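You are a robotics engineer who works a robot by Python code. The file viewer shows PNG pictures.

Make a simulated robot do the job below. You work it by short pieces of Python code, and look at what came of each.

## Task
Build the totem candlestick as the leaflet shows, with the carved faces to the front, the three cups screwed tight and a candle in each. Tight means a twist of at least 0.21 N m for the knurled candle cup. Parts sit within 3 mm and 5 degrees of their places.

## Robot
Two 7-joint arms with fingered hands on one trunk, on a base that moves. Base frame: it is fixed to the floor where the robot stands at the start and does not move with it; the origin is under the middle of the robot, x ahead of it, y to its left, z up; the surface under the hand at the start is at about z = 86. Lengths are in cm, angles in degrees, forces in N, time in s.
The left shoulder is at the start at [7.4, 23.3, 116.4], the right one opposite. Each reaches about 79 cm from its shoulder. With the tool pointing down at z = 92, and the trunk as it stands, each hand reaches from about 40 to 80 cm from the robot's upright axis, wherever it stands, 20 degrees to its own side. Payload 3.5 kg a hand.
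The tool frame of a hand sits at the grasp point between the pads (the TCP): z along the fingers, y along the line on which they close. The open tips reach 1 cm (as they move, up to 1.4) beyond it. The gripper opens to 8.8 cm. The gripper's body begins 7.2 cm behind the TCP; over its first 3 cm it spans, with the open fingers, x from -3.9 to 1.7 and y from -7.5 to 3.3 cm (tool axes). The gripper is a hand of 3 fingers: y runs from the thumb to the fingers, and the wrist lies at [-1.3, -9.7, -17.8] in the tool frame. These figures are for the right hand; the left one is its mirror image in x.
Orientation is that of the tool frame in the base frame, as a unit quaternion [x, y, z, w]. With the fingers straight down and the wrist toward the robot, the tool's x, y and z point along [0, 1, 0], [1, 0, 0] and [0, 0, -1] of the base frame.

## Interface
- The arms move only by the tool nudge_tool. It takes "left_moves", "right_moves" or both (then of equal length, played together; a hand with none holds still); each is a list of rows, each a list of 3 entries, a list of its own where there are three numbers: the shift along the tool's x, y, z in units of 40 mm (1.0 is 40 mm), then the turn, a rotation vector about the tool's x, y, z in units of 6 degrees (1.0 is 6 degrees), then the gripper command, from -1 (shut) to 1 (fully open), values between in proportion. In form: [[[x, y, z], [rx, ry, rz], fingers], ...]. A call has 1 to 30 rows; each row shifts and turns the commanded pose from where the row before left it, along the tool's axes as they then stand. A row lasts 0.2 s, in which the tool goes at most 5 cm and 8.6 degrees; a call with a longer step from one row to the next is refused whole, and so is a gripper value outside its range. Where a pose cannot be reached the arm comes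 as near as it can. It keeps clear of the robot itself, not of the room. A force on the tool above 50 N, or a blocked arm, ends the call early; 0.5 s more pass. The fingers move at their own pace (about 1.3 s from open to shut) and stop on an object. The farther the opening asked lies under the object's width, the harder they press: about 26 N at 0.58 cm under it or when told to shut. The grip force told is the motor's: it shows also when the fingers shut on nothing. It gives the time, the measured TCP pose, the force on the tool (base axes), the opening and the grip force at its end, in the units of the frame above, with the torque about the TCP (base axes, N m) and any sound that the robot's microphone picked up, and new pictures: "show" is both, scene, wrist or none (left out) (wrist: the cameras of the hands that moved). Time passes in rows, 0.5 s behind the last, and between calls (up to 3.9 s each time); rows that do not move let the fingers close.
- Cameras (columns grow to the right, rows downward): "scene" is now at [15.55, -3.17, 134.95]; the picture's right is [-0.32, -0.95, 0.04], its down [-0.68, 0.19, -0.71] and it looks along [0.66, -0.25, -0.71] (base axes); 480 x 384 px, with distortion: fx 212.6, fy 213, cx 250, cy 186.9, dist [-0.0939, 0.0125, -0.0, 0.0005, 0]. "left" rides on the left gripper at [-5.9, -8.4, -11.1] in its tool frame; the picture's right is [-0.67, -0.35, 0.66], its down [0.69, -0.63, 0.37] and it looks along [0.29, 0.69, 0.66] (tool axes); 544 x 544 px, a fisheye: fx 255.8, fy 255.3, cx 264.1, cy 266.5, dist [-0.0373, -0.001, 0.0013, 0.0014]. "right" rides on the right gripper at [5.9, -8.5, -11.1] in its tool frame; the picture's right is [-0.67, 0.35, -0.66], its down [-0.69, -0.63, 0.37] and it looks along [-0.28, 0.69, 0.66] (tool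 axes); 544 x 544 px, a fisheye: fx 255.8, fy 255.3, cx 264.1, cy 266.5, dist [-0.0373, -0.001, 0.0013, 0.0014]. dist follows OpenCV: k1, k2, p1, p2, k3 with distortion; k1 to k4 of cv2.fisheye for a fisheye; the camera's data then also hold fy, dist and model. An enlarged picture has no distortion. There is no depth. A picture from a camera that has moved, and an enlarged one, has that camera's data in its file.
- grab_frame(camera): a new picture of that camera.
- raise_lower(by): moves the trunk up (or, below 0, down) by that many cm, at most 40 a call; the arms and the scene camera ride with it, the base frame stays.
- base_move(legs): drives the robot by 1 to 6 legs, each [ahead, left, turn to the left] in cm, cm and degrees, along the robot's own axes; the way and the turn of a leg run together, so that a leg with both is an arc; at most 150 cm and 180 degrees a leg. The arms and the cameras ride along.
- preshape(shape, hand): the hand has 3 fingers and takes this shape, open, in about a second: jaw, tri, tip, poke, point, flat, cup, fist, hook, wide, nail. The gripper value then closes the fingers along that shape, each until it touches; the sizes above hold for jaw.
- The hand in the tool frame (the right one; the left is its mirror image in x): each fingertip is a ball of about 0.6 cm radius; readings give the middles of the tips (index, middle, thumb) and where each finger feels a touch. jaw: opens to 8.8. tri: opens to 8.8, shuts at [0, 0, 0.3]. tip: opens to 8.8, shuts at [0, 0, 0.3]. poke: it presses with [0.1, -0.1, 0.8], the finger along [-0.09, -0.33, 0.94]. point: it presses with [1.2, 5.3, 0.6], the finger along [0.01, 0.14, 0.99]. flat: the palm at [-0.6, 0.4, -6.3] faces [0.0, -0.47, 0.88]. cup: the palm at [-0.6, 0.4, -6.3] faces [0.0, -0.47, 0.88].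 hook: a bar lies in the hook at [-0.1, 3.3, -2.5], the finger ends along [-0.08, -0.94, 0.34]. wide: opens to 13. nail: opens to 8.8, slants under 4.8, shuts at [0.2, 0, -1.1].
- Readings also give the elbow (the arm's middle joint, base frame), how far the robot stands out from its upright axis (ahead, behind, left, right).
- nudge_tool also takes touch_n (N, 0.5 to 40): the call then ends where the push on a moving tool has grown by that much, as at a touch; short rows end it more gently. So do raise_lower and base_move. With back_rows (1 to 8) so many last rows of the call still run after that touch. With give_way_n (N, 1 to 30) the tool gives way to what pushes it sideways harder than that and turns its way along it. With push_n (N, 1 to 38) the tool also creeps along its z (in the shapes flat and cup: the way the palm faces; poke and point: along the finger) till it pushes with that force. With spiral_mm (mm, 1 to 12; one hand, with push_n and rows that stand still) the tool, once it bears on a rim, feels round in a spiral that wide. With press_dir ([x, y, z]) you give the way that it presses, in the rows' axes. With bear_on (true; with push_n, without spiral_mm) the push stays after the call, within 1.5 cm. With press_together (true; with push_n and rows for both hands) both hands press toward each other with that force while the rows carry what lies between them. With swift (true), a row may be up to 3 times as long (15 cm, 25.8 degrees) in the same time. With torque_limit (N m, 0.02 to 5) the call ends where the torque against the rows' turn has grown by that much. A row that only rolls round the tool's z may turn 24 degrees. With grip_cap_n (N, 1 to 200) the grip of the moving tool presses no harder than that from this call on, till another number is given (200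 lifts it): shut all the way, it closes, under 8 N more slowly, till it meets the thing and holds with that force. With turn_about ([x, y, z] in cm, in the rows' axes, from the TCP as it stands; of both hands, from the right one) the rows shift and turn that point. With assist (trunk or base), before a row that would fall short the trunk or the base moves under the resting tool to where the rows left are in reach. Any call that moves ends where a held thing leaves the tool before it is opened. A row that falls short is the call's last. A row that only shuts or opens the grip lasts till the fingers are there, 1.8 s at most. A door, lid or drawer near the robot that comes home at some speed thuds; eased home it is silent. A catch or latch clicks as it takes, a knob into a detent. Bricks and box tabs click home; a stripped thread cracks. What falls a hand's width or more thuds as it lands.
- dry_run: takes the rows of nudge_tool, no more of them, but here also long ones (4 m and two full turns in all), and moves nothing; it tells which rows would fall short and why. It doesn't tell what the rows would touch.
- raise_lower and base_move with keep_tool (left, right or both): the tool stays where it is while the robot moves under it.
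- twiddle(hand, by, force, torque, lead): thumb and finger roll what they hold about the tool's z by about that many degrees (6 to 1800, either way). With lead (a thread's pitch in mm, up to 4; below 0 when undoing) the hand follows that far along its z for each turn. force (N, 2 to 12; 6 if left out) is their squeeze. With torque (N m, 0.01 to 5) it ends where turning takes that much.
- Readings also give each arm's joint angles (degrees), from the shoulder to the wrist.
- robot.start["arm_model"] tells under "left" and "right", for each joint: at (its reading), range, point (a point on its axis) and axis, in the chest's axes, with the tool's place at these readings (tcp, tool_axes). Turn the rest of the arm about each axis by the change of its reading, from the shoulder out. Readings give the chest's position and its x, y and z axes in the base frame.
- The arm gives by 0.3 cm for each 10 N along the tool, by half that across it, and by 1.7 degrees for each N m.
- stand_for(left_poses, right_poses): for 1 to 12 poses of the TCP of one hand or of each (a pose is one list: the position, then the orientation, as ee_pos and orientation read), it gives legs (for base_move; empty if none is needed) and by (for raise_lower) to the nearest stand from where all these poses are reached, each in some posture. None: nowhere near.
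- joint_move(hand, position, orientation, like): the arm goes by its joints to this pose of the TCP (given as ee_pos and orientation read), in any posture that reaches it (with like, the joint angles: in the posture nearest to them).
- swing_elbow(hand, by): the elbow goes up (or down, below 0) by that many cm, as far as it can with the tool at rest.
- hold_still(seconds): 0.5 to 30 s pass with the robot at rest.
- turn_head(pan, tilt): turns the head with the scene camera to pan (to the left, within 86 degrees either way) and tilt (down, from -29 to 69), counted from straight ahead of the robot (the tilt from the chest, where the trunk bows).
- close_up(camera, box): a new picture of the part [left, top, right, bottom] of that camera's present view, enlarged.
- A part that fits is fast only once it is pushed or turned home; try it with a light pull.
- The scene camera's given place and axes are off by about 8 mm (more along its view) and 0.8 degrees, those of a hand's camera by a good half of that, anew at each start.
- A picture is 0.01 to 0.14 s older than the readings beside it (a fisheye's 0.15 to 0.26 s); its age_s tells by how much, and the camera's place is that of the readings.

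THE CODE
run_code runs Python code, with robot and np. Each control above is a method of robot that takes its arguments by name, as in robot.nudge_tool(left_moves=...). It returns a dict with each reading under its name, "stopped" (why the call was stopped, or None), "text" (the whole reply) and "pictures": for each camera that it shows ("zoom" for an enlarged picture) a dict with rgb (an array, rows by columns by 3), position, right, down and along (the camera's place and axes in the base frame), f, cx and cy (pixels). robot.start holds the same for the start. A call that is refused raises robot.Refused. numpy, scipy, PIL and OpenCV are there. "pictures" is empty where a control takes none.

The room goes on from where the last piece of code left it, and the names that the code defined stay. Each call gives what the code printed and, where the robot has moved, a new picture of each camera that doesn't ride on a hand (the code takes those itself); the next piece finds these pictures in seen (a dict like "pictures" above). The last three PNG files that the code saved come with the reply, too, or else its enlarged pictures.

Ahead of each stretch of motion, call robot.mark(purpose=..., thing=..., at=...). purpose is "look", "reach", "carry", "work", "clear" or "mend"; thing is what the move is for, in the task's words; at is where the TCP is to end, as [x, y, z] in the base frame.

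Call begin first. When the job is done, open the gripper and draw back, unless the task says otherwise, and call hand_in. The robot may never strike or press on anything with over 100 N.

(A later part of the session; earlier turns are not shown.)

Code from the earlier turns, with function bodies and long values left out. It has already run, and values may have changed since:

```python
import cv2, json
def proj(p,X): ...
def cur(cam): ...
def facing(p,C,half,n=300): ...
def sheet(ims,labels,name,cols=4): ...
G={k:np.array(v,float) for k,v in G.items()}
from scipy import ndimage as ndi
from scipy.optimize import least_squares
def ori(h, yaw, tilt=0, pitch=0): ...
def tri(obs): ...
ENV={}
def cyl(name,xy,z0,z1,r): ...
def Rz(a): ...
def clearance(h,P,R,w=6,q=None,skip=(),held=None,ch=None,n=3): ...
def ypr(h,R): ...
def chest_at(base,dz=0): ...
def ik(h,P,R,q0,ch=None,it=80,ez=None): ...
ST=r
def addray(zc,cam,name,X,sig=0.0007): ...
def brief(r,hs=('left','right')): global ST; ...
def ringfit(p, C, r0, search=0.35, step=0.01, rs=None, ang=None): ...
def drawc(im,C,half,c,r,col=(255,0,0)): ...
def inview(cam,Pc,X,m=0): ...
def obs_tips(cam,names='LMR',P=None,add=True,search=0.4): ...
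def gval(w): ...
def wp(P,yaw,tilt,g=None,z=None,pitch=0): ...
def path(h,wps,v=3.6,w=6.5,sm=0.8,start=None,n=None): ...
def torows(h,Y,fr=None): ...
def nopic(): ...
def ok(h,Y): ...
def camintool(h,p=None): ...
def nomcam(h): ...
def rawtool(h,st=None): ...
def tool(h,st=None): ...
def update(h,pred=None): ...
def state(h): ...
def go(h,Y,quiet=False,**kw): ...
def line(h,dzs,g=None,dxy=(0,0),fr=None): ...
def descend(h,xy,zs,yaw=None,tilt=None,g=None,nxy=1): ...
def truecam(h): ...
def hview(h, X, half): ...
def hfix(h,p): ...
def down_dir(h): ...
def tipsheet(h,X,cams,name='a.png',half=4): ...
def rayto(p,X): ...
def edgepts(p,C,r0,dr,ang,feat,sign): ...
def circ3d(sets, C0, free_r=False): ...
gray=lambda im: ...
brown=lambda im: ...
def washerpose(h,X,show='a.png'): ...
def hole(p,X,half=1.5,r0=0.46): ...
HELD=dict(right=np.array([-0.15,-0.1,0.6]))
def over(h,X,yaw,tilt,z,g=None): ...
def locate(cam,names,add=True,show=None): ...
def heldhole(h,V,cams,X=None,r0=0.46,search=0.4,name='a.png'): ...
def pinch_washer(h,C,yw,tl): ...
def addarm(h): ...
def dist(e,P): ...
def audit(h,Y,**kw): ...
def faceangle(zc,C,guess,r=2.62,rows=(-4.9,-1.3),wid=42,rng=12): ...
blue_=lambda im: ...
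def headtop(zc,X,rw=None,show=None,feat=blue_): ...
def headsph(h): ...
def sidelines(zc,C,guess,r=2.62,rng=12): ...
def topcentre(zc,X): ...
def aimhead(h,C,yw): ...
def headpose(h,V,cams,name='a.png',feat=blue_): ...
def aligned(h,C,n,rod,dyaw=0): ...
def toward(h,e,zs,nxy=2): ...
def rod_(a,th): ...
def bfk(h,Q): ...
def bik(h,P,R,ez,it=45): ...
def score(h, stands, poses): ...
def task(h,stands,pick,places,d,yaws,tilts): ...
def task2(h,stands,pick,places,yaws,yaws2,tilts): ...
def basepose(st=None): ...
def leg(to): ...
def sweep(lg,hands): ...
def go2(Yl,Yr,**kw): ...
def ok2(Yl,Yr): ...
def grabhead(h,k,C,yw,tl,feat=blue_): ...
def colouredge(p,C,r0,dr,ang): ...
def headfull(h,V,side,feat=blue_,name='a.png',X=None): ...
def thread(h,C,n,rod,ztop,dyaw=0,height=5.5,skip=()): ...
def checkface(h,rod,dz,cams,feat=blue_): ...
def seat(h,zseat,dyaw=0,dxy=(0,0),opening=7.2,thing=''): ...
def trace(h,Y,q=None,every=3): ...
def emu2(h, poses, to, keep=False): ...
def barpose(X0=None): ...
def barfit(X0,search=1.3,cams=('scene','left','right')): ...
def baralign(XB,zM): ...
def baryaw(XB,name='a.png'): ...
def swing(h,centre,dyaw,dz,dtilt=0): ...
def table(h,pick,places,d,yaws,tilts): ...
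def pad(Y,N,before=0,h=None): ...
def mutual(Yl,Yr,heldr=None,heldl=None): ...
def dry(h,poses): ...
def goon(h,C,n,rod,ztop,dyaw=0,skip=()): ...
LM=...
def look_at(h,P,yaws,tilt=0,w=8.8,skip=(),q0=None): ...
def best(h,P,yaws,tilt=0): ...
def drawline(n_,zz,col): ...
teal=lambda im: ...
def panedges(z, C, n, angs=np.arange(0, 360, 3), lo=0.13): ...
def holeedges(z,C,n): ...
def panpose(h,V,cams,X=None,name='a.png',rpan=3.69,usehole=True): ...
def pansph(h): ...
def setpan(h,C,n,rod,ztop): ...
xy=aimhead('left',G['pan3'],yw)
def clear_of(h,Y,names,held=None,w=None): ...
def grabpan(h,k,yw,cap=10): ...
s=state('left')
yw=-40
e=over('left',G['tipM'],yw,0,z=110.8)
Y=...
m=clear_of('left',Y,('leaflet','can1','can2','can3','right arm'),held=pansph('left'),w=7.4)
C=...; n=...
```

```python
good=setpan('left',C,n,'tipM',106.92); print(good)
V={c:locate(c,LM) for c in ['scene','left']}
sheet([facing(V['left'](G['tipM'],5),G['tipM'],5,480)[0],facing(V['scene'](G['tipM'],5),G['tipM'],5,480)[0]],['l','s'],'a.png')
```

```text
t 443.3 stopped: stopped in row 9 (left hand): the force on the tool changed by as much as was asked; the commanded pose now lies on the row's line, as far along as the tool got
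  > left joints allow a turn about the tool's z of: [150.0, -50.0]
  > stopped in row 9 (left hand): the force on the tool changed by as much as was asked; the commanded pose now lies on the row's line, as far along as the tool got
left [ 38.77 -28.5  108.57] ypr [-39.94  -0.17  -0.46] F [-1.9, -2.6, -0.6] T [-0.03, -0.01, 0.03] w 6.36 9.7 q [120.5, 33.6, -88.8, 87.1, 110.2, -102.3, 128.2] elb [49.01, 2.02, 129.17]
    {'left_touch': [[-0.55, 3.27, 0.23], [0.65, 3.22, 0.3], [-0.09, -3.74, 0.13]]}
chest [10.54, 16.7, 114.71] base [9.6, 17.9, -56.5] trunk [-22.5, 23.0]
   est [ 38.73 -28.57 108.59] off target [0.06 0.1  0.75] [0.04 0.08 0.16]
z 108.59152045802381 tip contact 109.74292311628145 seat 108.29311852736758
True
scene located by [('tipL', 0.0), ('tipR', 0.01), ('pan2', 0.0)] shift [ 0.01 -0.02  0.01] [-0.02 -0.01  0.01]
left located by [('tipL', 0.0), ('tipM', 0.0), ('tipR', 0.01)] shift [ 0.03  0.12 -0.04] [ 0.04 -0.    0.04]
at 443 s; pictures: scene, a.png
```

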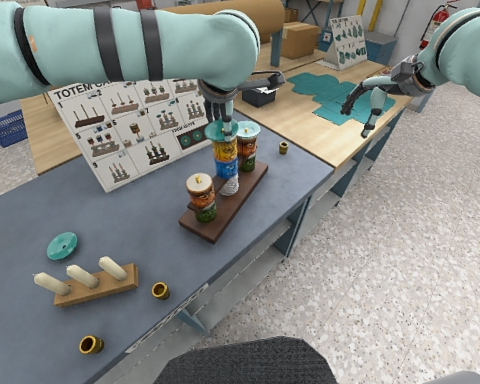

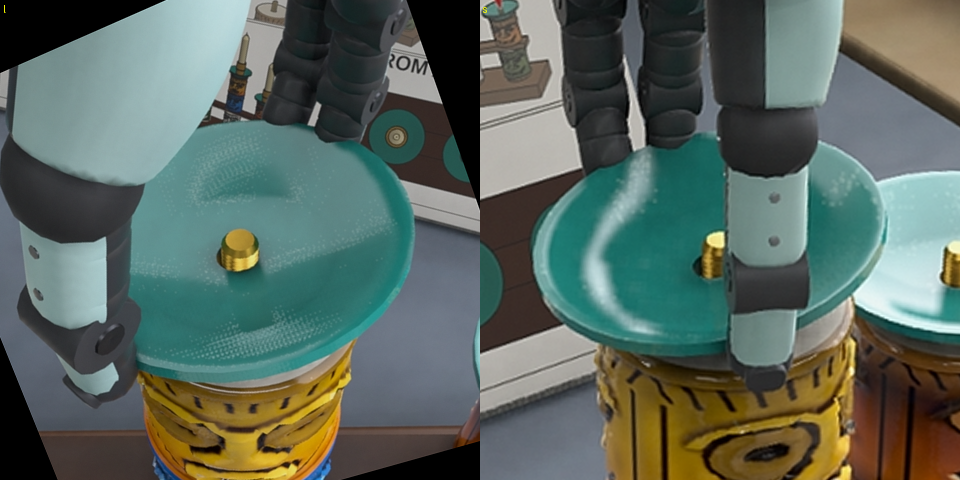

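```python
s=state('left'); e=s.copy(); e[:2]+=[-0.1,-0.13]
Y=toward('left',e,[s[2],108.42,108.3],nxy=1)
if ok('left',Y):
    r=go('left',Y,touch_n=5)
    robot.mark(purpose='clear',thing='drip pan',at=[38.6,-28.7,111.0])
    r=go('left',line('left',[0],g=1))
    cyl('panM',G['tipM'],106.9,108.4,3.75)
    V={c:locate(c,LM) for c in ['scene','left']}
    C,n=panpose('left',V,['left','scene'],X=np.r_[G['tipM'][:2],107.42],usehole=False)
```

```text
t 444.3 stopped: None
  > left joints allow a turn about the tool's z of: [150.0, -50.0]
left [ 38.64 -28.73 108.39] ypr [-39.94  -0.17  -0.46] F [-1.5, 0.1, 1.0] T [0.03, 0.05, 0.0] w 6.38 10.2 q [120.2, 33.1, -88.9, 86.5, 109.9, -102.1, 128.0] elb [49.1, 1.78, 129.04]
    {'left_touch': [[-0.49, 3.3, 0.34], [0.72, 3.31, 0.34], [0.14, -3.71, 0.09]]}
chest [10.42, 16.75, 114.78] base [9.6, 17.9, -56.4] trunk [-22.5, 23.0]
   est [ 38.68 -28.72 108.37] off target [ 0.05 -0.02  0.07] [-0.01 -0.03  0.01]
t 449.4 stopped: None
  > left joints allow a turn about the tool's z of: [150.0, -50.0]
left [ 38.67 -28.74 108.37] ypr [-39.94  -0.17  -0.46] F [0.6, -0.9, 1.1] T [0.0, 0.01, 0.02] w 8.07 0.1 q [120.2, 33.1, -88.9, 86.6, 109.9, -102.1, 128.0] elb [49.1, 1.78, 129.04]
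    {'left_mean force': [-0.07, -0.04, -0.04]}
chest [10.45, 16.74, 114.78] base [9.6, 17.9, -56.5] trunk [-22.5, 23.0]
   est [ 38.72 -28.73 108.39] off target [ 0.04 -0.01  0.01] [-0.   -0.01 -0.  ]
scene located by [('tipL', 0.01), ('tipM', 0.01), ('tipR', 0.01), ('pan2', 0.0)] shift [ 0.01 -0.03 -0.  ] [-0.02 -0.01  0.01]
left located by [('tipL', 0.01), ('tipM', 0.0), ('tipR', 0.01)] shift [-0.15  0.05 -0.06] [-0.    0.04  0.06]
hole [ 38.46 -28.71 107.39] tilt [ 0.15 -0.38] res 0.0082 {'left': (68, np.float64(0.457)), 'scene': (42, np.float64(0.466))} in tool [-0.15 -0.21  0.99] [-0.    0.01 -1.  ]
at 454 s; pictures: scene, a.png
```

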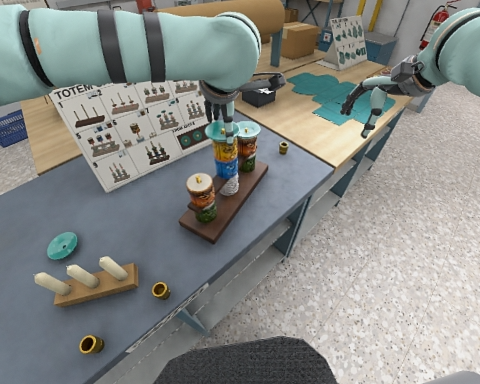

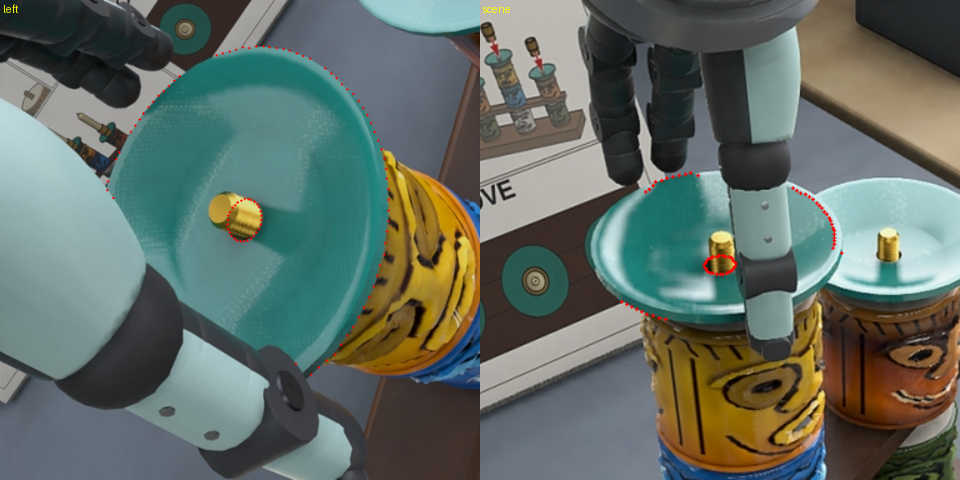

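```python
for k in ('left arm','right arm'): ENV.pop(k,None)
look_at('left',[67.74,4.16,87.4],[-110,-95,-80,-40,-25,-10,0,10,20],skip=('pan2',))
look_at('left',[39.12,-18.78,102.8],[-60,-45,-30,-15],skip=('stackL','rodL'))
s=state('left')
for yw in (-100,-5):
    xy=aimhead('left',G['pan2'],yw)
    Y=path('left',[wp(s[:2],s[3],0,z=111.5),wp([50,-15],s[3]*0.6+yw*0.4,0,z=111),wp(xy+[-1,-1.5],yw,0,z=102),wp(xy,yw,0,z=95),wp(xy,yw,0,z=91),wp(xy,yw,0,z=87.4)],v=[2.2,3.8,3.8,3.4,2.5,2])
    audit('left',Y); clear_of('left',Y,('leaflet','can1','can2','can3','rack'))
nopic()
```

```text
left -110 [ 55.  99. -75. 101. 148. -42. -56.] 0.0 [ 62.  35. 119.] [(2.8, 'body', 'pan2'), (4.6, 'body', 'table'), (6.7, 'cam', 'can1')]
left -95 [ 60. 102. -82. 107. 132. -28. -37.] 0.0 [ 61.  36. 121.] [(2.8, 'body', 'pan2'), (3.9, 'cam', 'can1'), (4.6, 'body', 'table')]
left -80 [ 67. 104. -90. 114.  96. -20.   7.] 0.0 [ 61.  37. 122.] [(1.4, 'cam', 'can1'), (2.8, 'body', 'pan2'), (4.6, 'body', 'table')]
left -40 [ 76. 101. -98. 125.  51. -51. 102.] 0.0 [ 61.  35. 122.] [(2.1, 'cam', 'can1'), (2.4, 'cam', 'can2'), (2.8, 'body', 'can1')]
left -25 [  82.   97. -103.  126.   56.  -66.  122.] 0.0 [ 62.  33. 121.] [(2.0, 'body', 'can1'), (2.7, 'fore', 'can1'), (2.8, 'body', 'pan2')]
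left -10 [  88.   93. -108.  125.   65.  -79.  140.] 0.0 [ 63.  30. 122.] [(1.9, 'body', 'can1'), (2.8, 'body', 'pan2'), (2.8, 'fore', 'can1')]
left 0 [  92.   89. -111.  123.   73.  -86.  151.] 0.0 [ 63.  28. 122.] [(2.4, 'body', 'can1'), (2.8, 'body', 'pan2'), (3.4, 'fore', 'can1')]
left 10 [  96.   85. -115.  121.   81.  -91.  161.] 0.0 [ 63.  26. 122.] [(2.8, 'body', 'pan2'), (3.2, 'body', 'can1'), (4.3, 'body', 'can2')]
left 20 [ 104.   80. -125.  118.   88.  -91.  170.] 0.0 [ 63.  23. 124.] [(2.8, 'body', 'pan2'), (4.2, 'body', 'can1'), (4.6, 'body', 'table')]
left -60 [109.  51. -85. 119.  94. -94. 122.] 0.0 [ 57.   8. 126.] [(1.4, 'fing', 'panM'), (1.9, 'fing', 'stackM'), (2.9, 'body', 'panM')]
left -45 [116.  46. -92. 117. 102. -99. 140.] 0.0 [ 55.   7. 128.] [(2.5, 'fing', 'panM'), (3.2, 'body', 'panM'), (3.3, 'fing', 'stackM')]
left -30 [ 123.   41.  -98.  112.  111. -103.  155.] 0.0 [ 52.   5. 131.] [(3.6, 'fing', 'panM'), (3.7, 'body', 'panM'), (4.0, 'body', 'rodL')]
left -15 [ 141.   31. -119.  106.  124.  -86.  157.] 0.0 [ 43.   4. 137.] [(4.0, 'body', 'rodL'), (4.3, 'body', 'panM'), (4.5, 'body', 'stackL')]
left 21 rows; end q [ 62. 101. -84. 105. 140. -32. -46.] e 0.0 elbow [ 61.  36. 121.] [(0.4, 'fing', 'pan2', 20), (0.4, 'fing', 'panM', 0), (1.9, 'fing', 'stackM', 0), (2.8, 'body', 'pan2', 20), (3.4, 'fing', 'rodM', 0), (3.7, 'body', 'panM', 0)]
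    every row is in reach
left fingertips at the last pose, as now bent (base frame): [[66.6, -0.9, 87.2], [68.0, -1.2, 87.1], [68.9, 8.8, 87.3]]
{'can3': (12.0, 'fing', 9), 'can2': (10.7, 'cam', 20), 'can1': (4.9, 'cam', 20), 'leaflet': (12.3, 'fing', 20), 'rack': (8.2, 'fing', 20)}
left 21 rows; end q [  92.   91. -112.  124.   68.  -82.  145.] e 0.0 elbow [ 63.  29. 122.] [(0.0, 'fing', 'pan2', 20), (0.4, 'fing', 'panM', 0), (1.9, 'fing', 'stackM', 0), (2.1, 'body', 'can1', 20), (2.8, 'body', 'pan2', 20), (3.0, 'fore', 'can1', 20)]
    every row is in reach
left fingertips at the last pose, as now bent (base frame): [[72.9, 3.2, 87.2], [73.0, 4.6, 87.1], [63.0, 4.6, 87.3]]
{'can3': (8.0, 'body', 20), 'can2': (4.2, 'body', 20), 'can1': (2.1, 'body', 20), 'leaflet': (16.4, 'fing', 20), 'rack': (5.8, 'fing', 18)}
at 457 s; pictures: scene, none.png
```

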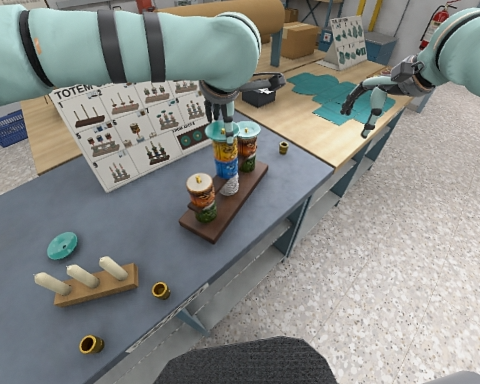

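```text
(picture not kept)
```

```python
yw=-98; xy=aimhead('left',G['pan2'],yw)
Y=path('left',[wp(s[:2],s[3],0,z=111.5),wp([50,-15],-62,0,z=111),wp(xy+[-1,-1.5],yw,0,z=102),wp(xy,yw,0,z=95),wp(xy,yw,0,z=91)],v=[2.2,3.8,3.8,3.4,2.5])
audit('left',Y,dry=False); m=clear_of('left',Y,('leaflet','can1','can2','can3','rack'))
robot.mark(purpose='reach',thing='drip pan',at=[float(xy[0]),float(xy[1]),87.4])
if m>4 and ok('left',Y):
    r=go('left',Y)
    if not r['stopped']: print(grabpan('left','pan2',yw))
```

```text
left 19 rows; end q [ 67. 105. -84. 108. 138. -35. -38.] e 0.0 elbow [ 60.  37. 122.] [(0.4, 'fing', 'panM', 0), (1.9, 'fing', 'stackM', 0), (2.6, 'fing', 'pan2', 18), (3.4, 'fing', 'rodM', 0), (3.7, 'body', 'panM', 0), (4.4, 'body', 'rodM', 0)]
{'can3': (11.9, 'fing', 9), 'can2': (10.9, 'fing', 10), 'can1': (6.0, 'cam', 18), 'leaflet': (13.3, 'fing', 18), 'rack': (8.6, 'fing', 18)}
t 461.6 stopped: None
  > left joints allow a turn about the tool's z of: [80.0, -10.0]
left [67.99  4.05 90.93] ypr [-98.15  -0.12  -0.11] F [-0.3, -0.4, -0.5] T [0.01, 0.03, -0.02] w 8.07 0.1 q [63.9, 105.5, -80.5, 108.2, 138.0, -35.2, -38.3] elb [60.34, 37.35, 122.31]
chest [10.64, 16.89, 114.81] base [9.6, 17.9, -56.5] trunk [-22.5, 23.0]
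   est [67.97  4.03 90.98] off target [ 0.1  -0.01 -0.02] [-0.14 -0.11 -0.03]
hole [67.68  3.96 86.47] tilt [ 0.08 -0.15] res 0.0055 {'left': (63, np.float64(0.466))} in tool [-0.29  0.1   4.5 ] [ 0.  0. -1.]
t 466.2 stopped: None
  > left joints allow a turn about the tool's z of: [230.0, -10.0]
left [67.83  3.93 87.47] ypr [-98.15  -0.12  -0.11] F [0.5, -0.2, 0.3] T [0.03, 0.01, 0.0] w 8.07 0.0 q [60.3, 102.1, -81.5, 106.5, 136.8, -30.1, -42.1] elb [60.93, 36.22, 120.75]
chest [10.64, 16.88, 114.81] base [9.6, 17.9, -56.5] trunk [-22.5, 23.0]
   est [67.85  3.95 87.46] off target [ 0.06 -0.1   0.06] [-0.12 -0.1  -0.11]
t 468.2 stopped: None
  > left joints allow a turn about the tool's z of: [230.0, -10.0]
left [67.84  3.94 87.47] ypr [-98.15  -0.12  -0.11] F [-0.8, -0.4, -0.1] T [0.0, 0.01, -0.01] w 6.52 9.8 q [60.3, 102.1, -81.5, 106.6, 136.8, -30.1, -42.1] elb [60.93, 36.22, 120.75]
    {'left_mean force': [-0.08, 0.06, -0.28], 'left_touch': [[-0.71, 3.54, 0.32], [0.88, 3.42, 0.37], [0.06, -3.52, 0.31]]}
chest [10.65, 16.88, 114.81] base [9.6, 17.9, -56.5] trunk [-22.5, 23.0]
   est [67.88  3.91 87.48] off target [ 0.03 -0.04  0.02] [-0.04 -0.03 -0.03]
hole [67.69  3.75 86.47] tilt [ 0.17 -0.11] res 0.0069 {'left': (44, np.float64(0.466))} in tool [-0.17  0.18  1.01] [ 0.01  0.   -1.  ]
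True
at 468 s; pictures: scene, a.png
```

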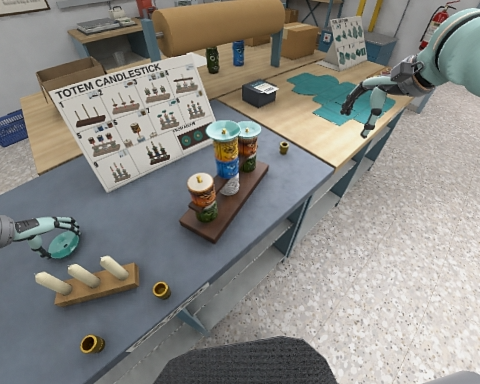

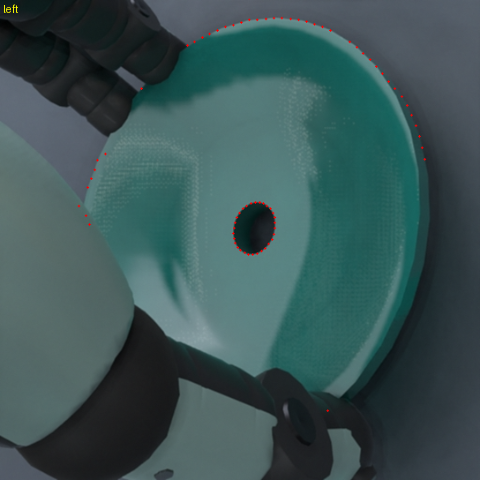

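```python
s=state('left'); yw=-33; e=over('left',G['tipL'],yw,0,z=105.3)
Y=path('left',[wp(s[:2],s[3],0,z=89),wp(s[:2],s[3],0,z=95),wp([62,-3],-85,0,z=104),wp([48,-13],-50,0,z=107.5),wp(np.array(e[:2])+[0.8,0.6],yw,0,z=107.2),e],v=[1.2,3,3.8,3.8,3.0,1.6])
audit('left',Y,held=pansph('left'),w=7.4,dry=False); m=clear_of('left',Y,('leaflet','can1','can2','can3','right arm'),held=pansph('left'),w=7.4)
robot.mark(purpose='carry',thing='drip pan',at=[float(e[0]),float(e[1]),102.9])
if m>4 and ok('left',Y):
    r=go('left',Y)
    V={c:locate(c,LM) for c in ['scene','left']}
    C,n=panpose('left',V,['left','scene']); print('off',C-G['tipL'])
```

```text
left 19 rows; end q [ 118.   44.  -88.  112.  114. -112.  154.] e 0.0 elbow [ 53.   6. 129.] [(1.5, 'held', 'rodL', 18), (2.2, 'held', 'stackL', 18), (3.0, 'held', 'panM', 17), (3.2, 'fing', 'stackL', 18), (3.4, 'held', 'stackM', 18), (3.6, 'fing', 'panM', 18)]
{'can1': (4.6, 'cam', 0), 'can2': (9.7, 'held', 6), 'leaflet': (12.8, 'fing', 0), 'can3': (10.0, 'fing', 10), 'right arm': (17.2, 'cam', 17)}
t 472.7 stopped: None
  > left joints allow a turn about the tool's z of: [160.0, -50.0]
left [ 39.06 -18.74 105.26] ypr [-33.03   0.09   0.31] F [-0.3, -0.1, -0.3] T [0.01, 0.0, 0.04] w 6.39 10.5 q [118.7, 43.7, -90.7, 113.0, 112.7, -109.0, 152.9] elb [52.54, 5.87, 129.82]
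    {'left_touch': [[-0.47, 3.61, 0.29], [0.85, 3.46, 0.23], [0.07, -3.48, 0.16]]}
chest [10.32, 16.89, 115.38] base [9.6, 17.9, -56.5] trunk [-22.5, 23.0]
   est [ 39.04 -18.66 105.26] off target [-0.02 -0.12 -0.04] [0.   0.07 0.15]
scene located by [] shift [0. 0. 0.] [0. 0. 0.]
left located by [('tipM', 0.0), ('tipR', 0.0)] shift [-0.06 -0.03  0.01] [-0.01  0.01 -0.02]
hole [ 39.2  -19.04 103.94] tilt [-0.89  0.33] res 0.0142 {'left': (66, np.float64(0.474)), 'scene': (67, np.float64(0.46))} in tool [-0.23  0.35  1.31] [-0.   -0.02 -1.  ]
off [ 0.08 -0.26  1.08]
at 473 s; pictures: scene, a.png
```

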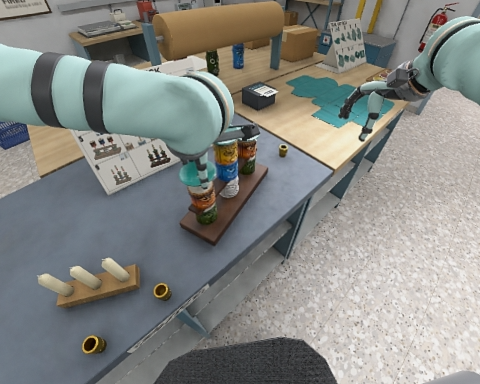

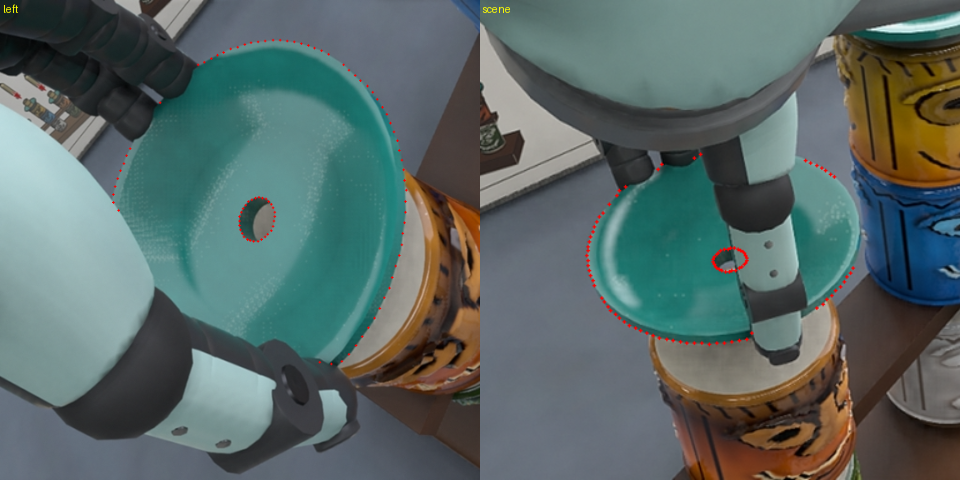

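```python
Cl,nl=panpose('left',V,['left'],X=C)
Cs,ns=panpose('left',V,['scene'],X=C,usehole=False)
zl=V['left'](Cl,2); zs_=V['scene'](Cs,2)
print(tri([rayto(zl,Cl),rayto(zs_,Cs)]))
print(tool('left')[0],ST['left_ee_pos'])
V2={'scene':locate('scene',LM)}
z=V2['scene'](G['cup2'],2.5); print(ringfit(z,G['cup2'],1.075,0.3)); z=V2['scene'](G['cup1'],2.5); print(ringfit(z,G['cup1'],1.075,0.3))
sheet([facing(V['scene'](G['cup2'],3),G['cup2']-[0,0,1.5],3,480)[0],facing(V['scene'](G['tipL'],6),G['tipL'],5,480)[0]],['cup2','s'],'b.png')
```

```text
hole [ 38.99 -19.03 104.2 ] tilt [0.8  0.08] res 0.006 {'left': (65, np.float64(0.466))} in tool [-0.34  0.16  1.05] [ 0.01  0.01 -1.  ]
hole [ 39.11 -18.96 104.01] tilt [ 0.48 -0.09] res 0.0021 {'scene': (58, np.float64(0.453))} in tool [-0.21  0.22  1.25] [ 0.    0.01 -1.  ]
(array([ 39.18, -19.03, 103.94]), np.float64(0.02193969907150293))
[ 39.04 -18.66 105.26] [39.06, -18.74, 105.26]
scene located by [] shift [0. 0. 0.] [0. 0. 0.]
(array([37.97,  0.99, 89.71]), np.float64(1.0975196091799542), np.float64(5.157634108005242))
(array([43.6 , 14.88, 89.71]), np.float64(1.09371587470463), np.float64(6.180001098280963))
at 473 s; pictures: a.png, b.png
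```

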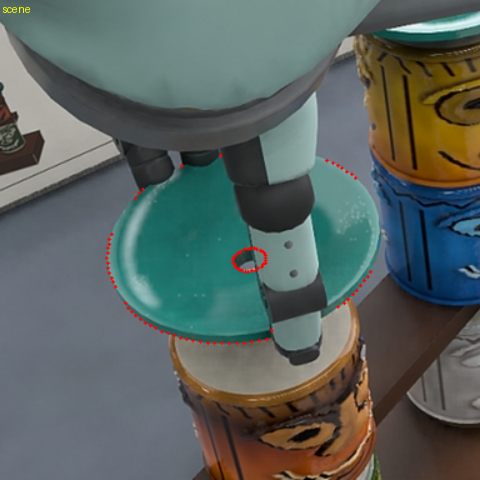

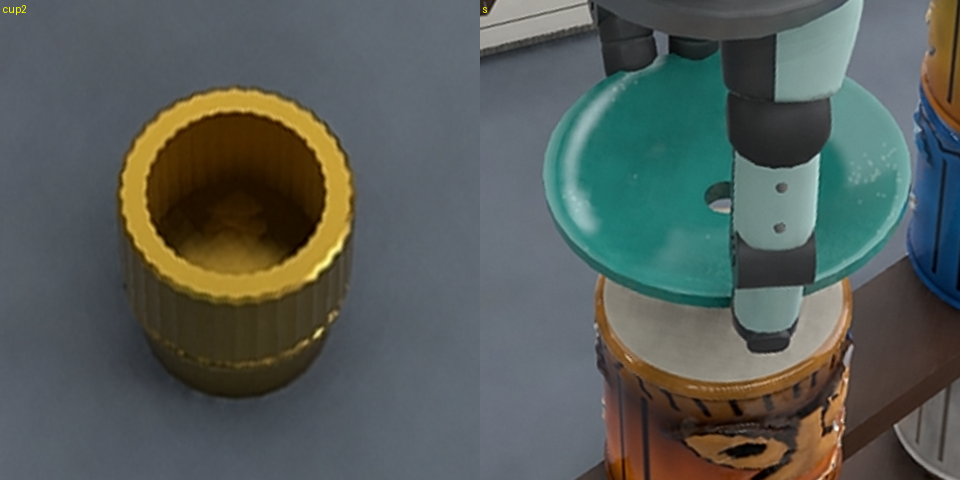

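```python
C=np.array([39.03,-18.94,104.13]); n=np.array([0.008,0,1.])
good=setpan('left',C,n,'tipL',101.42); print(good)
V={c:locate(c,LM) for c in ['scene','left']}
C,n=panpose('left',V,['left','scene'],X=np.r_[G['tipL'][:2],101.95],usehole=False)
```

```text
t 475.7 stopped: stopped in row 12 (left hand): the force on the tool changed by as much as was asked; the commanded pose now lies on the row's line, as far along as the tool got
  > left joints allow a turn about the tool's z of: [170.0, -60.0]
  > stopped in row 12 (left hand): the force on the tool changed by as much as was asked; the commanded pose now lies on the row's line, as far along as the tool got
left [ 39.17 -18.5  102.95] ypr [-33.03  -0.46  -0.12] F [0.1, -1.0, 1.3] T [-0.01, -0.01, -0.03] w 6.35 9.9 q [116.8, 42.7, -92.5, 114.0, 109.5, -108.0, 154.5] elb [52.95, 5.56, 129.11]
    {'left_touch': [[-0.47, 3.56, 0.37], [0.86, 3.55, 0.34], [0.1, -3.52, 0.16]]}
chest [10.31, 16.89, 115.39] base [9.6, 17.9, -56.5] trunk [-23.1, 22.4]
   est [ 39.21 -18.53 102.91] off target [ 0.08 -0.03  0.32] [ 0.04 -0.4  -0.08]
z 102.91348373137235 tip contact 104.49448956970839 seat 103.04754833178129
True
scene located by [('tipR', 0.0)] shift [ 0.01 -0.    0.01] [-0.01 -0.01  0.01]
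left located by [('tipL', 0.0), ('tipM', 0.0), ('tipR', 0.01)] shift [-0.09  0.05 -0.01] [-0.01  0.02 -0.01]
hole [ 39.26 -18.73 101.81] tilt [-0.19  0.12] res 0.0067 {'left': (51, np.float64(0.463)), 'scene': (51, np.float64(0.475))} in tool [-0.15  0.15  1.1 ] [ 0.01 -0.   -1.  ]
at 476 s; pictures: scene, a.png
```

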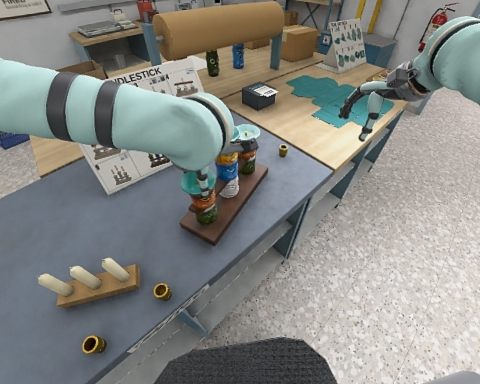

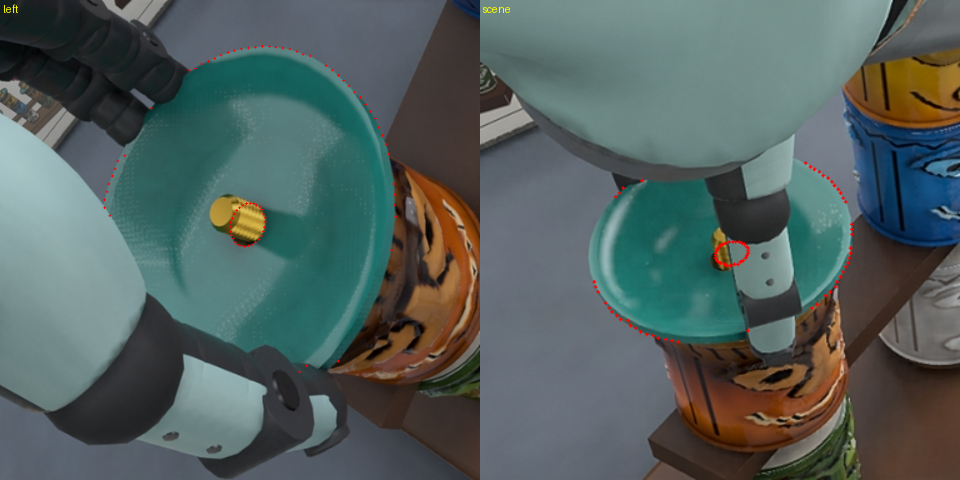

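```python
robot.mark(purpose='clear',thing='drip pan',at=[64,0,111])
r=go('left',line('left',[0],g=1))
cyl('panL',G['tipL'],101.4,102.9,3.75)
b=basepose(); print(b)
yaws=list(range(-130,61,10))
for k,P in (('cup3',[30.39,-54.03,88.9]),('cup2',[38,0.93,88.9]),('cup1',[43.63,14.83,88.9]),('R',[37.56,-38.72,106]),('L',[39.12,-18.78,106]),('M',[38.34,-28.75,111.5])):
    m=score('right',[b],[[*P,y,0] for y in yaws])[0]; print(k,[(y,int(x)) for y,x in zip(yaws,m) if x>-5])
V={'scene':locate('scene',LM)}
ims=[]
for k in ('cup3','cup2','cup1'):
    z=V['scene'](G[k]-[0,0,1.8],3); print(k,ringfit(z,G[k],1.09,0.3),ringfit(z,G[k],1.4,0.3)); im=z['rgb'].copy(); im=cv2.resize(im,None,fx=1.5,fy=1.5)
    a=np.radians(np.arange(0,360,10)); c0=ringfit(z,G[k],1.09,0.3)[0]
    for rr,hh in ((1.4,0),(1.4,-2.3),(1.2,-3.71)):
        for u in proj(z,c0+np.c_[rr*np.cos(a),rr*np.sin(a),0*a+hh])*1.5: cv2.circle(im,tuple(np.round(u).astype(int)),1,(255,0,0),-1)
    h_,w_=im.shape[:2]; m_=min(h_,w_); ims.append(cv2.resize(im[(h_-m_)//2:(h_+m_)//2,(w_-m_)//2:(w_+m_)//2],(450,450)))
sheet(ims,['3','2','1'],'a.png',3)
```

```text
t 477.1 stopped: None
  > left joints allow a turn about the tool's z of: [170.0, -60.0]
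left [ 39.16 -18.48 102.91] ypr [-33.03  -0.46  -0.12] F [0.0, -0.2, 0.5] T [0.01, 0.0, 0.0] w 8.64 0.2 q [116.7, 42.7, -92.5, 114.0, 109.5, -108.0, 154.5] elb [52.95, 5.56, 129.11]
    {'left_mean force': [0.27, -0.31, 0.7]}
chest [10.31, 16.89, 115.38] base [9.6, 17.9, -56.5] trunk [-23.1, 22.4]
   est [ 39.2  -18.52 102.89] off target [-0.    0.01 -0.02] [-0.   -0.    0.02]
[  9.55  18.06 -56.95]
cup3 [(-110, -1), (-100, 15), (-90, 23), (-80, 28), (-70, 29), (-60, 29), (-50, 29), (-40, 25), (-30, 19), (-20, 7)]
cup2 [(-100, -4), (-50, 8), (-40, 21), (-30, 29), (-20, 27), (-10, 26), (0, 26), (10, 27), (20, 29), (30, 29), (40, 29), (50, 29), (60, 29)]
cup1 [(-40, 0), (-30, 3), (-20, 6), (-10, 9), (0, 12), (10, 14), (20, 16), (30, 17), (40, 18), (50, 18), (60, 17)]
R [(-130, 2), (-120, 7), (-110, 12), (-100, 15), (-90, 20), (-80, 29), (-70, 29), (-60, 29), (-50, 29), (-40, 29), (-30, 29), (-20, 29), (-10, 30), (0, 30), (10, 30), (20, 30), (30, 20), (40, 2)]
L [(-120, 0), (-110, 1), (-100, 0), (-90, 0), (-80, 3), (-70, 13), (-60, 16), (-50, 23), (-40, 29), (-30, 29), (-20, 29), (-10, 29), (0, 29), (10, 29), (20, 29), (30, 29), (40, 29), (50, 29), (60, 25)]
M [(-130, -3), (-120, 1), (-110, 1), (-100, 4), (-90, 11), (-80, 11), (-70, 13), (-60, 16), (-50, 22), (-40, 29), (-30, 29), (-20, 29), (-10, 30), (0, 30), (10, 30), (20, 30), (30, 31), (40, 27), (50, 16), (60, 13)]
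scene located by [('tipL', 0.05), ('tipR', 0.06)] shift [ 0.08 -0.23 -0.03] [ 0.04 -0.04 -0.01]
cup3 (array([ 30.43, -54.11,  89.71]), np.float64(1.083958495121733), np.float64(5.63822803019838)) (array([ 30.42, -54.09,  89.71]), np.float64(1.3995410260944845), np.float64(3.9104629946420575))
cup2 (array([38.05,  0.79, 89.71]), np.float64(1.0953417688920761), np.float64(5.164137672868526)) (array([38.05,  0.79, 89.71]), np.float64(1.3854038907172963), np.float64(4.467596605353194))
cup1 (array([43.71, 14.68, 89.71]), np.float64(1.0942571117055422), np.float64(6.183702344998109)) (array([43.7 , 14.68, 89.71]), np.float64(1.385075514831227), np.float64(4.336041810852772))
at 477 s; pictures: scene, a.png
```

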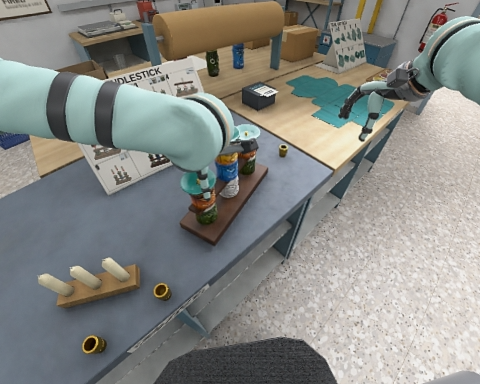

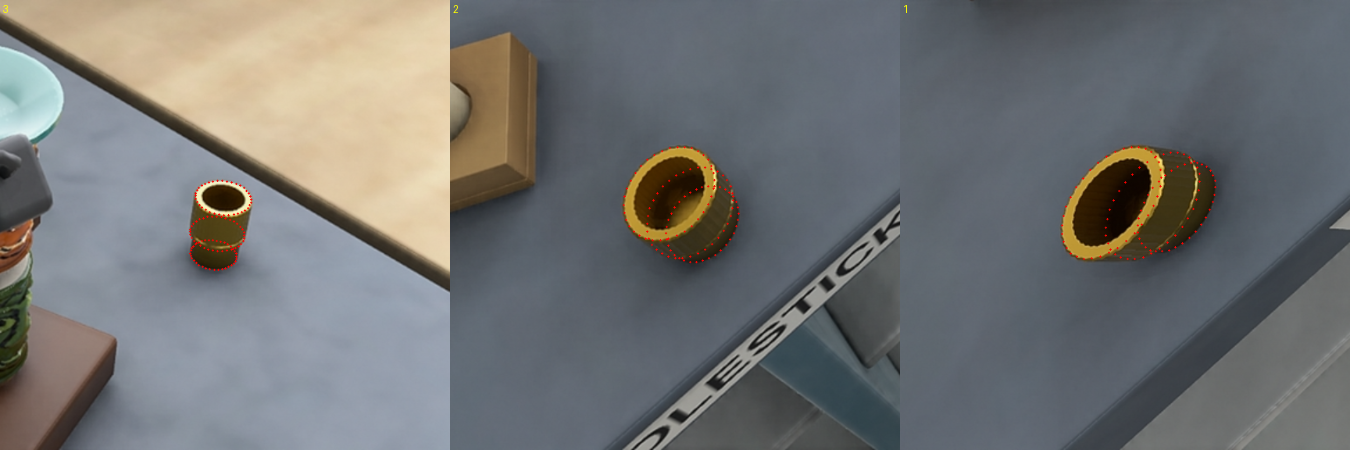

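```python
robot.mark(purpose='reach',thing='candle cup',at=[30.4,-54.05,89.0])
s=state('left')
Yl=path('left',[wp(s[:2],s[3],0,z=106),wp([46,-14],-48,0,z=109),wp([63,1],-96,0,z=111)],v=[2.2,3.4,3.6])
yw=-35
Yr=path('right',[wp([28,-53],yw,0,gval(5),z=98),wp(G['cup3'],yw,0,gval(5),z=95),wp(G['cup3'],yw,0,gval(5),z=92.5)],v=[3,2.6,2])
N=max(len(Yl),len(Yr)); Yl=pad(Yl,N,h='left'); Yr=pad(Yr,N,h='right')
audit('left',Yl,dry=False); audit('right',Yr,dry=False); mutual(Yl,Yr)
if ok2(Yl,Yr):
    r=robot.preshape(shape='tip',hand='right'); brief(r,['right']); print(r['right_fingertips'])
    Yr[:,6]=np.interp(np.arange(N),[0,3],[gval(6.5),gval(5)])
    r=go2(Yl,Yr); print(r['right_fingertips'])
    zc=hview('right',G['cup3'],4); print(ringfit(zc,G['cup3'],1.09,0.5),ringfit(zc,G['cup3'],1.4,0.5))
    sheet([cv2.resize(zc['rgb'],(600,600)),cv2.resize(cur('right')['rgb'],(600,600))],['hand',''],'a.png')
```

```text
left 14 rows; end q [ 86. 110. -68. 113. 139. -67.   2.] e 0.0 elbow [ 59.  38. 126.] [(0.6, 'fing', 'panL', 0), (2.1, 'fing', 'stackL', 0), (3.6, 'fing', 'panM', 0), (3.7, 'body', 'panL', 0), (3.7, 'fing', 'rodL', 0), (4.0, 'body', 'panM', 0)]
right 14 rows; end q [ 74.  35. -40.  44.  83. -69.  13.] e 0.0 elbow [  2. -29. 109.] [(2.4, 'fing', 'cup3', 13), (6.1, 'body', 'cup3', 13), (6.3, 'cam', 'panR', 13), (7.5, 'cam', 'stackR', 13), (9.6, 'cam', 'rodR', 12), (9.6, 'fing', 'base', 13)]
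arms apart (np.float64(17.0), 1)
t 477.9 stopped: None
right [ 13.25 -39.6  111.44] ypr [-56.67  12.03  -0.25] F [-0.6, 0.2, 1.2] T [0.0, 0.02, 0.0] w 8.41 0.1 q [63.6, 85.6, -30.0, 113.3, 109.9, -89.1, 75.7] elb [-21.9, -26.08, 119.1]
chest [10.31, 16.89, 115.38] base [9.6, 17.9, -56.5] trunk [-23.1, 22.4]
[[-0.04, 4.55, 0.33], [-0.75, -0.14, -3.74], [0.02, -4.98, 0.17]]
t 481.9 stopped: None
  > left joints allow a turn about the tool's z of: [30.0, -110.0]
  > right joints allow a turn about the tool's z of: [70.0, -20.0]
left [ 62.77   1.03 110.74] ypr [-95.96   0.11  -0.01] F [-0.5, 0.4, -0.4] T [0.01, -0.01, -0.02] w 8.64 0.1 q [86.6, 111.1, -67.9, 114.8, 139.1, -66.9, 2.1] elb [58.77, 38.94, 126.23]
right [ 30.4  -54.17  92.66] ypr [-34.72   0.26  -0.  ] F [0.1, 0.1, -0.2] T [-0.02, 0.03, 0.01] w 5.02 0.0 q [74.0, 36.3, -40.1, 46.1, 84.0, -69.3, 13.3] elb [0.98, -29.32, 109.07]
chest [10.51, 16.96, 115.42] base [9.6, 17.9, -56.5] trunk [-23.1, 22.4]
   est left [ 62.9    1.06 110.84] off [-0.1   0.06 -0.16]
   est right [ 30.39 -54.1   92.56] off [-0.   -0.07  0.06]
[[-0.01, 3.11, 0.28], [-0.71, -0.31, -3.85], [0.03, -3.14, 0.29]]
(array([ 30.36, -54.04,  89.71]), np.float64(1.086634961579404), np.float64(6.507455253461422)) (array([ 30.36, -54.04,  89.71]), np.float64(1.382884412276489), np.float64(4.394748517777633))
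at 482 s; pictures: scene, a.png
```

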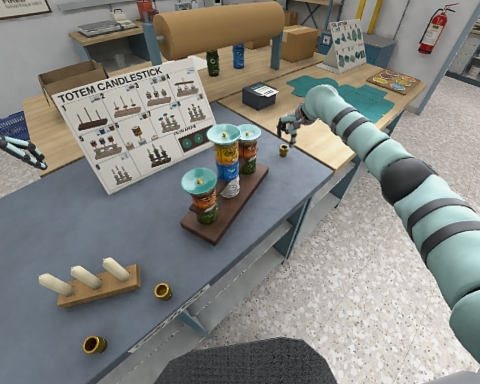

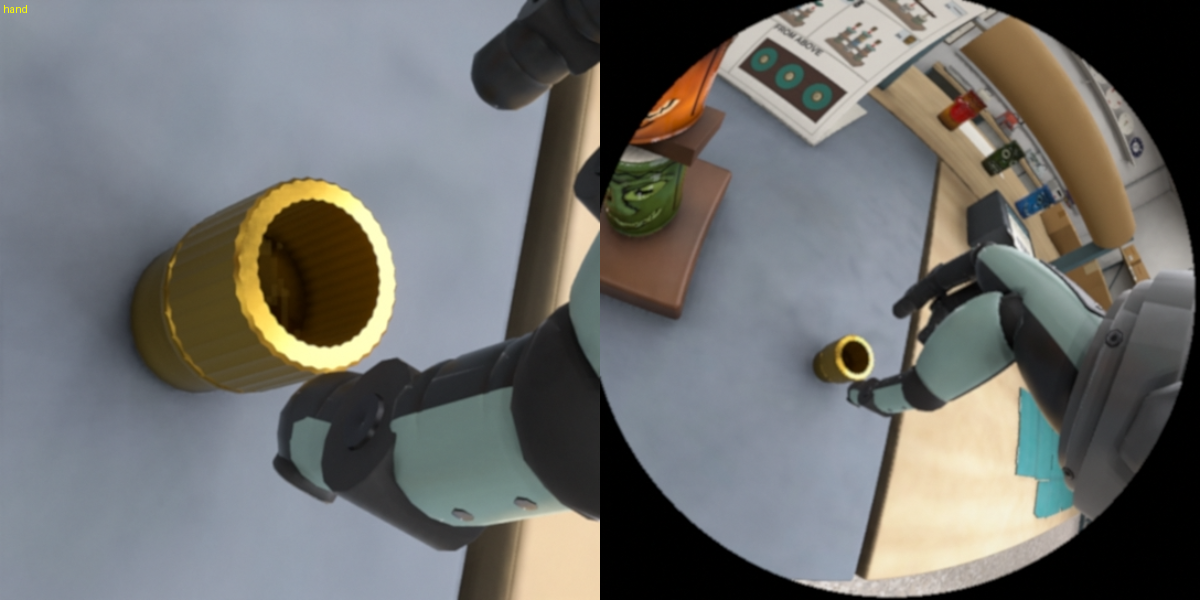

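```python
def cuptop(z,X):
    C1,r1,s1=ringfit(z,X,1.087,0.5); return C1,r1,s1
def grabcup(h,k,yw,cap=10):
    C,r1,s1=cuptop(hview(h,G[k],4),G[k]); print(C,r1,s1)
    if abs(r1-1.087)>0.03: return False
    Y=path(h,[wp(C,yw,0,z=state(h)[2]-1),wp(C,yw,0,z=89.0)],v=1.6,sm=0.6)
    if not ok(h,Y): return False
    r=go(h,Y)
    if r['stopped']: return False
    r=go(h,line(h,[0]*4,g=-1),grip_cap_n=cap)
    zc=hview(h,G[k],3.5); C,r1,s1=cuptop(zc,G[k]); P,R=tool(h); HELD[h]=R.T@(C-P); print(C,round(r1,3),round(s1,2),HELD[h],r[h+'_fingertips'])
    sheet([cv2.resize(zc['rgb'],(600,600))],['hand'],'a.png')
    good=r[h+'_gripper_force']>cap*0.7 and r[h+'_gripper_width']>2
    if good: ENV.pop(k)
    return good
print(grabcup('right','cup3',yw))
```

```text
[ 30.36 -54.04  89.71] 1.085182489413774 6.262511150647888
t 483.0 stopped: None
  > right joints allow a turn about the tool's z of: [70.0, -10.0]
right [ 30.28 -54.2   88.92] ypr [-35.33  -0.2    0.36] F [-0.8, -0.3, -0.8] T [0.0, -0.02, 0.0] w 5.02 0.0 q [72.0, 34.0, -40.6, 42.8, 81.5, -64.7, 10.3] elb [1.58, -28.42, 107.63]
chest [10.51, 16.96, 115.42] base [9.6, 17.9, -56.5] trunk [-23.1, 22.4]
   est [ 30.3  -54.1   88.97] off target [-0.06 -0.06 -0.03] [-0.23 -0.16  0.28]
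t 485.2 stopped: None
  > right joints allow a turn about the tool's z of: [70.0, -10.0]
right [ 30.27 -54.21  88.9 ] ypr [-35.33  -0.2    0.36] F [-0.1, 0.2, 0.0] T [0.02, -0.01, -0.03] w 2.34 9.6 q [72.0, 34.0, -40.6, 42.8, 81.5, -64.7, 10.4] elb [1.58, -28.42, 107.63]
    {'right_mean force': [-0.11, -0.01, -0.09], 'right_touch': [[0.16, 1.19, 0.33], None, [0.09, -1.58, 0.21]]}
chest [10.51, 16.95, 115.42] base [9.6, 17.9, -56.5] trunk [-23.1, 22.4]
   est [ 30.27 -54.13  88.94] off target [-0.03 -0.03 -0.03] [-0.08 -0.05  0.09]
[ 30.35 -53.86  89.71] 1.09 3.91 [ 0.26 -0.1  -0.76] [[0.06, 1.63, 0.27], [-0.66, -0.32, -4.59], [-0.03, -1.96, 0.22]]
True
at 485 s; pictures: scene, a.png
```

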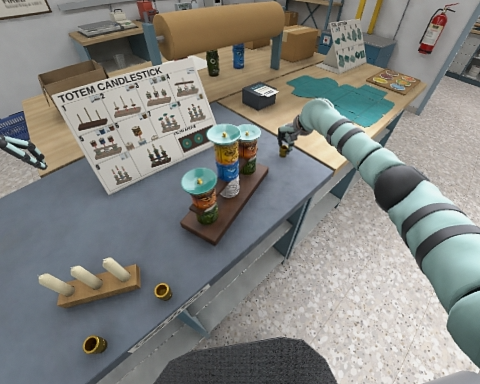

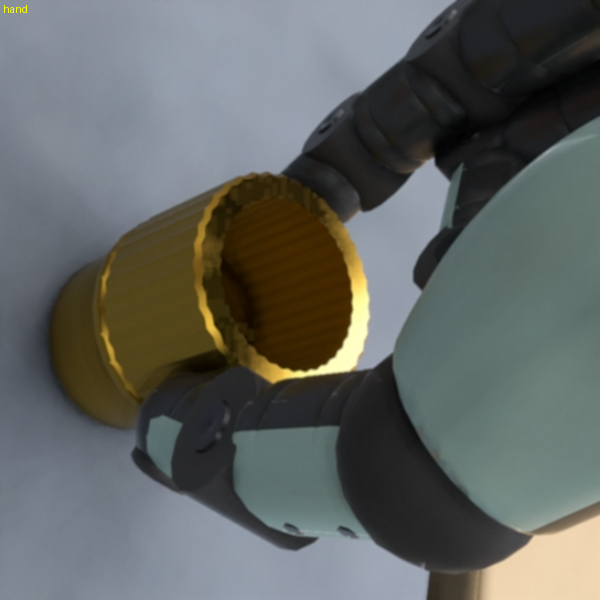

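```python
gold=lambda im:(im[...,0]-im[...,2])/(im[...,0]+im[...,2]+12.)
def prof(pr): # depth below the top, radius
    r1,hs,r2,Ht=pr; h1=np.linspace(0,hs,14); h2=np.linspace(hs,Ht,10); return np.r_[h1,h2],np.r_[np.full(14,r1),np.full(10,r2)]
def solid_dist(o,D,C,n,hr):
    hh,rr=hr; c=C[None]-hh[:,None]*n; t=((c-o)@n)[None]/(D@n)[:,None]; X=o+D[:,None]*t[...,None]
    d=np.linalg.norm(X-c[None],axis=2)-rr[None]
    # between samples: the ray's nearest approach to the axis
    w=np.cross(D,n); w/=np.linalg.norm(w,axis=1,keepdims=True); dm=np.abs(w@(C-o)); nd=D@n; tt_=((C-o)@D.T-nd*((C-o)@n))/(1-nd**2); hm=-((o+D*tt_[:,None]-C)@n)
    d2=np.where((hm>0)&(hm<hh[-1]),dm-np.interp(hm,hh+np.arange(len(hh))*1e-6,rr),9)
    return np.minimum(d.min(1),d2)
def outline(z,C,n,hr,feat,th,gate,step=3):
    f=ndi.gaussian_filter(feat(z['rgb'].astype(float)),1.0); k=2; f=cv2.resize(f,None,fx=k,fy=k,interpolation=cv2.INTER_LINEAR)
    cs,_=cv2.findContours((f>th).astype(np.uint8),cv2.RETR_LIST,cv2.CHAIN_APPROX_NONE); u=np.concatenate([c[::step*k,0] for c in cs if len(c)>40]); u=(u+0.5)/k-0.5
    D=z['along']+((u[:,0]-z['cx'])/z['f'])[:,None]*z['right']+((u[:,1]-z['cy'])/z['f'])[:,None]*z['down']; D/=np.linalg.norm(D,axis=1,keepdims=True)
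    m=np.abs(solid_dist(z['position'],D,C,n,hr))<gate; return D[m],u[m]
def drawfit(z,u,size=450):
    im=z['rgb'].copy()
    for p_ in u: cv2.circle(im,tuple(np.round(p_).astype(int)),1,(255,0,0),-1)
    h_,w_=im.shape[:2]; m_=min(h_,w_); return cv2.resize(im[(h_-m_)//2:(h_+m_)//2,(w_-m_)//2:(w_+m_)//2],(size,size))
V={c:locate(c,LM) for c in ['scene','left']}
ims=[]; up=np.array([0,0,1.])
for c,k in (('scene','cup1'),('scene','cup2'),('left','cup2')):
    try: z=V[c](G[k]-[0,0,1.8],2.8)
    except Exception as ex: print(c,k,ex); continue
    C=cuptop(z,G[k])[0]; pr=np.array([1.39,2.1,1.2,3.71])
    for gate in (0.2,0.1):
        D,u=outline(z,C,up,prof(pr),gold,0.15,gate)
        s=least_squares(lambda x:np.r_[solid_dist(z['position'],D,C,up,prof(np.r_[x,3.71])),0.02*(x-[1.39,2.1,1.2])],pr[:3],loss='cauchy',f_scale=0.02,diff_step=1e-3); pr[:3]=s.x
    print(c,k,C,pr,len(D),np.median(np.abs(s.fun))); ims.append(drawfit(z,u))
sheet(ims,['']*len(ims),'a.png',3)
```

```text
scene located by [('tipL', 0.01), ('tipM', 0.0), ('tipR', 0.01)] shift [ 0.02 -0.03  0.  ] [-0.01 -0.01  0.02]
left located by [('tipL', 0.01)] shift [-0.01  0.06 -0.07] [ 0.05 -0.02 -0.02]
scene cup1 [43.62 14.84 89.71] [1.42 2.17 1.17 3.71] 112 0.012305220250849347
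scene cup2 [37.99  0.95 89.71] [1.44 1.99 1.16 3.71] 84 0.008014807834301862
left cup2 [37.99  0.86 89.71] [1.44 1.89 1.11 3.71] 44 0.01296674721304103
at 485 s; pictures: a.png
```

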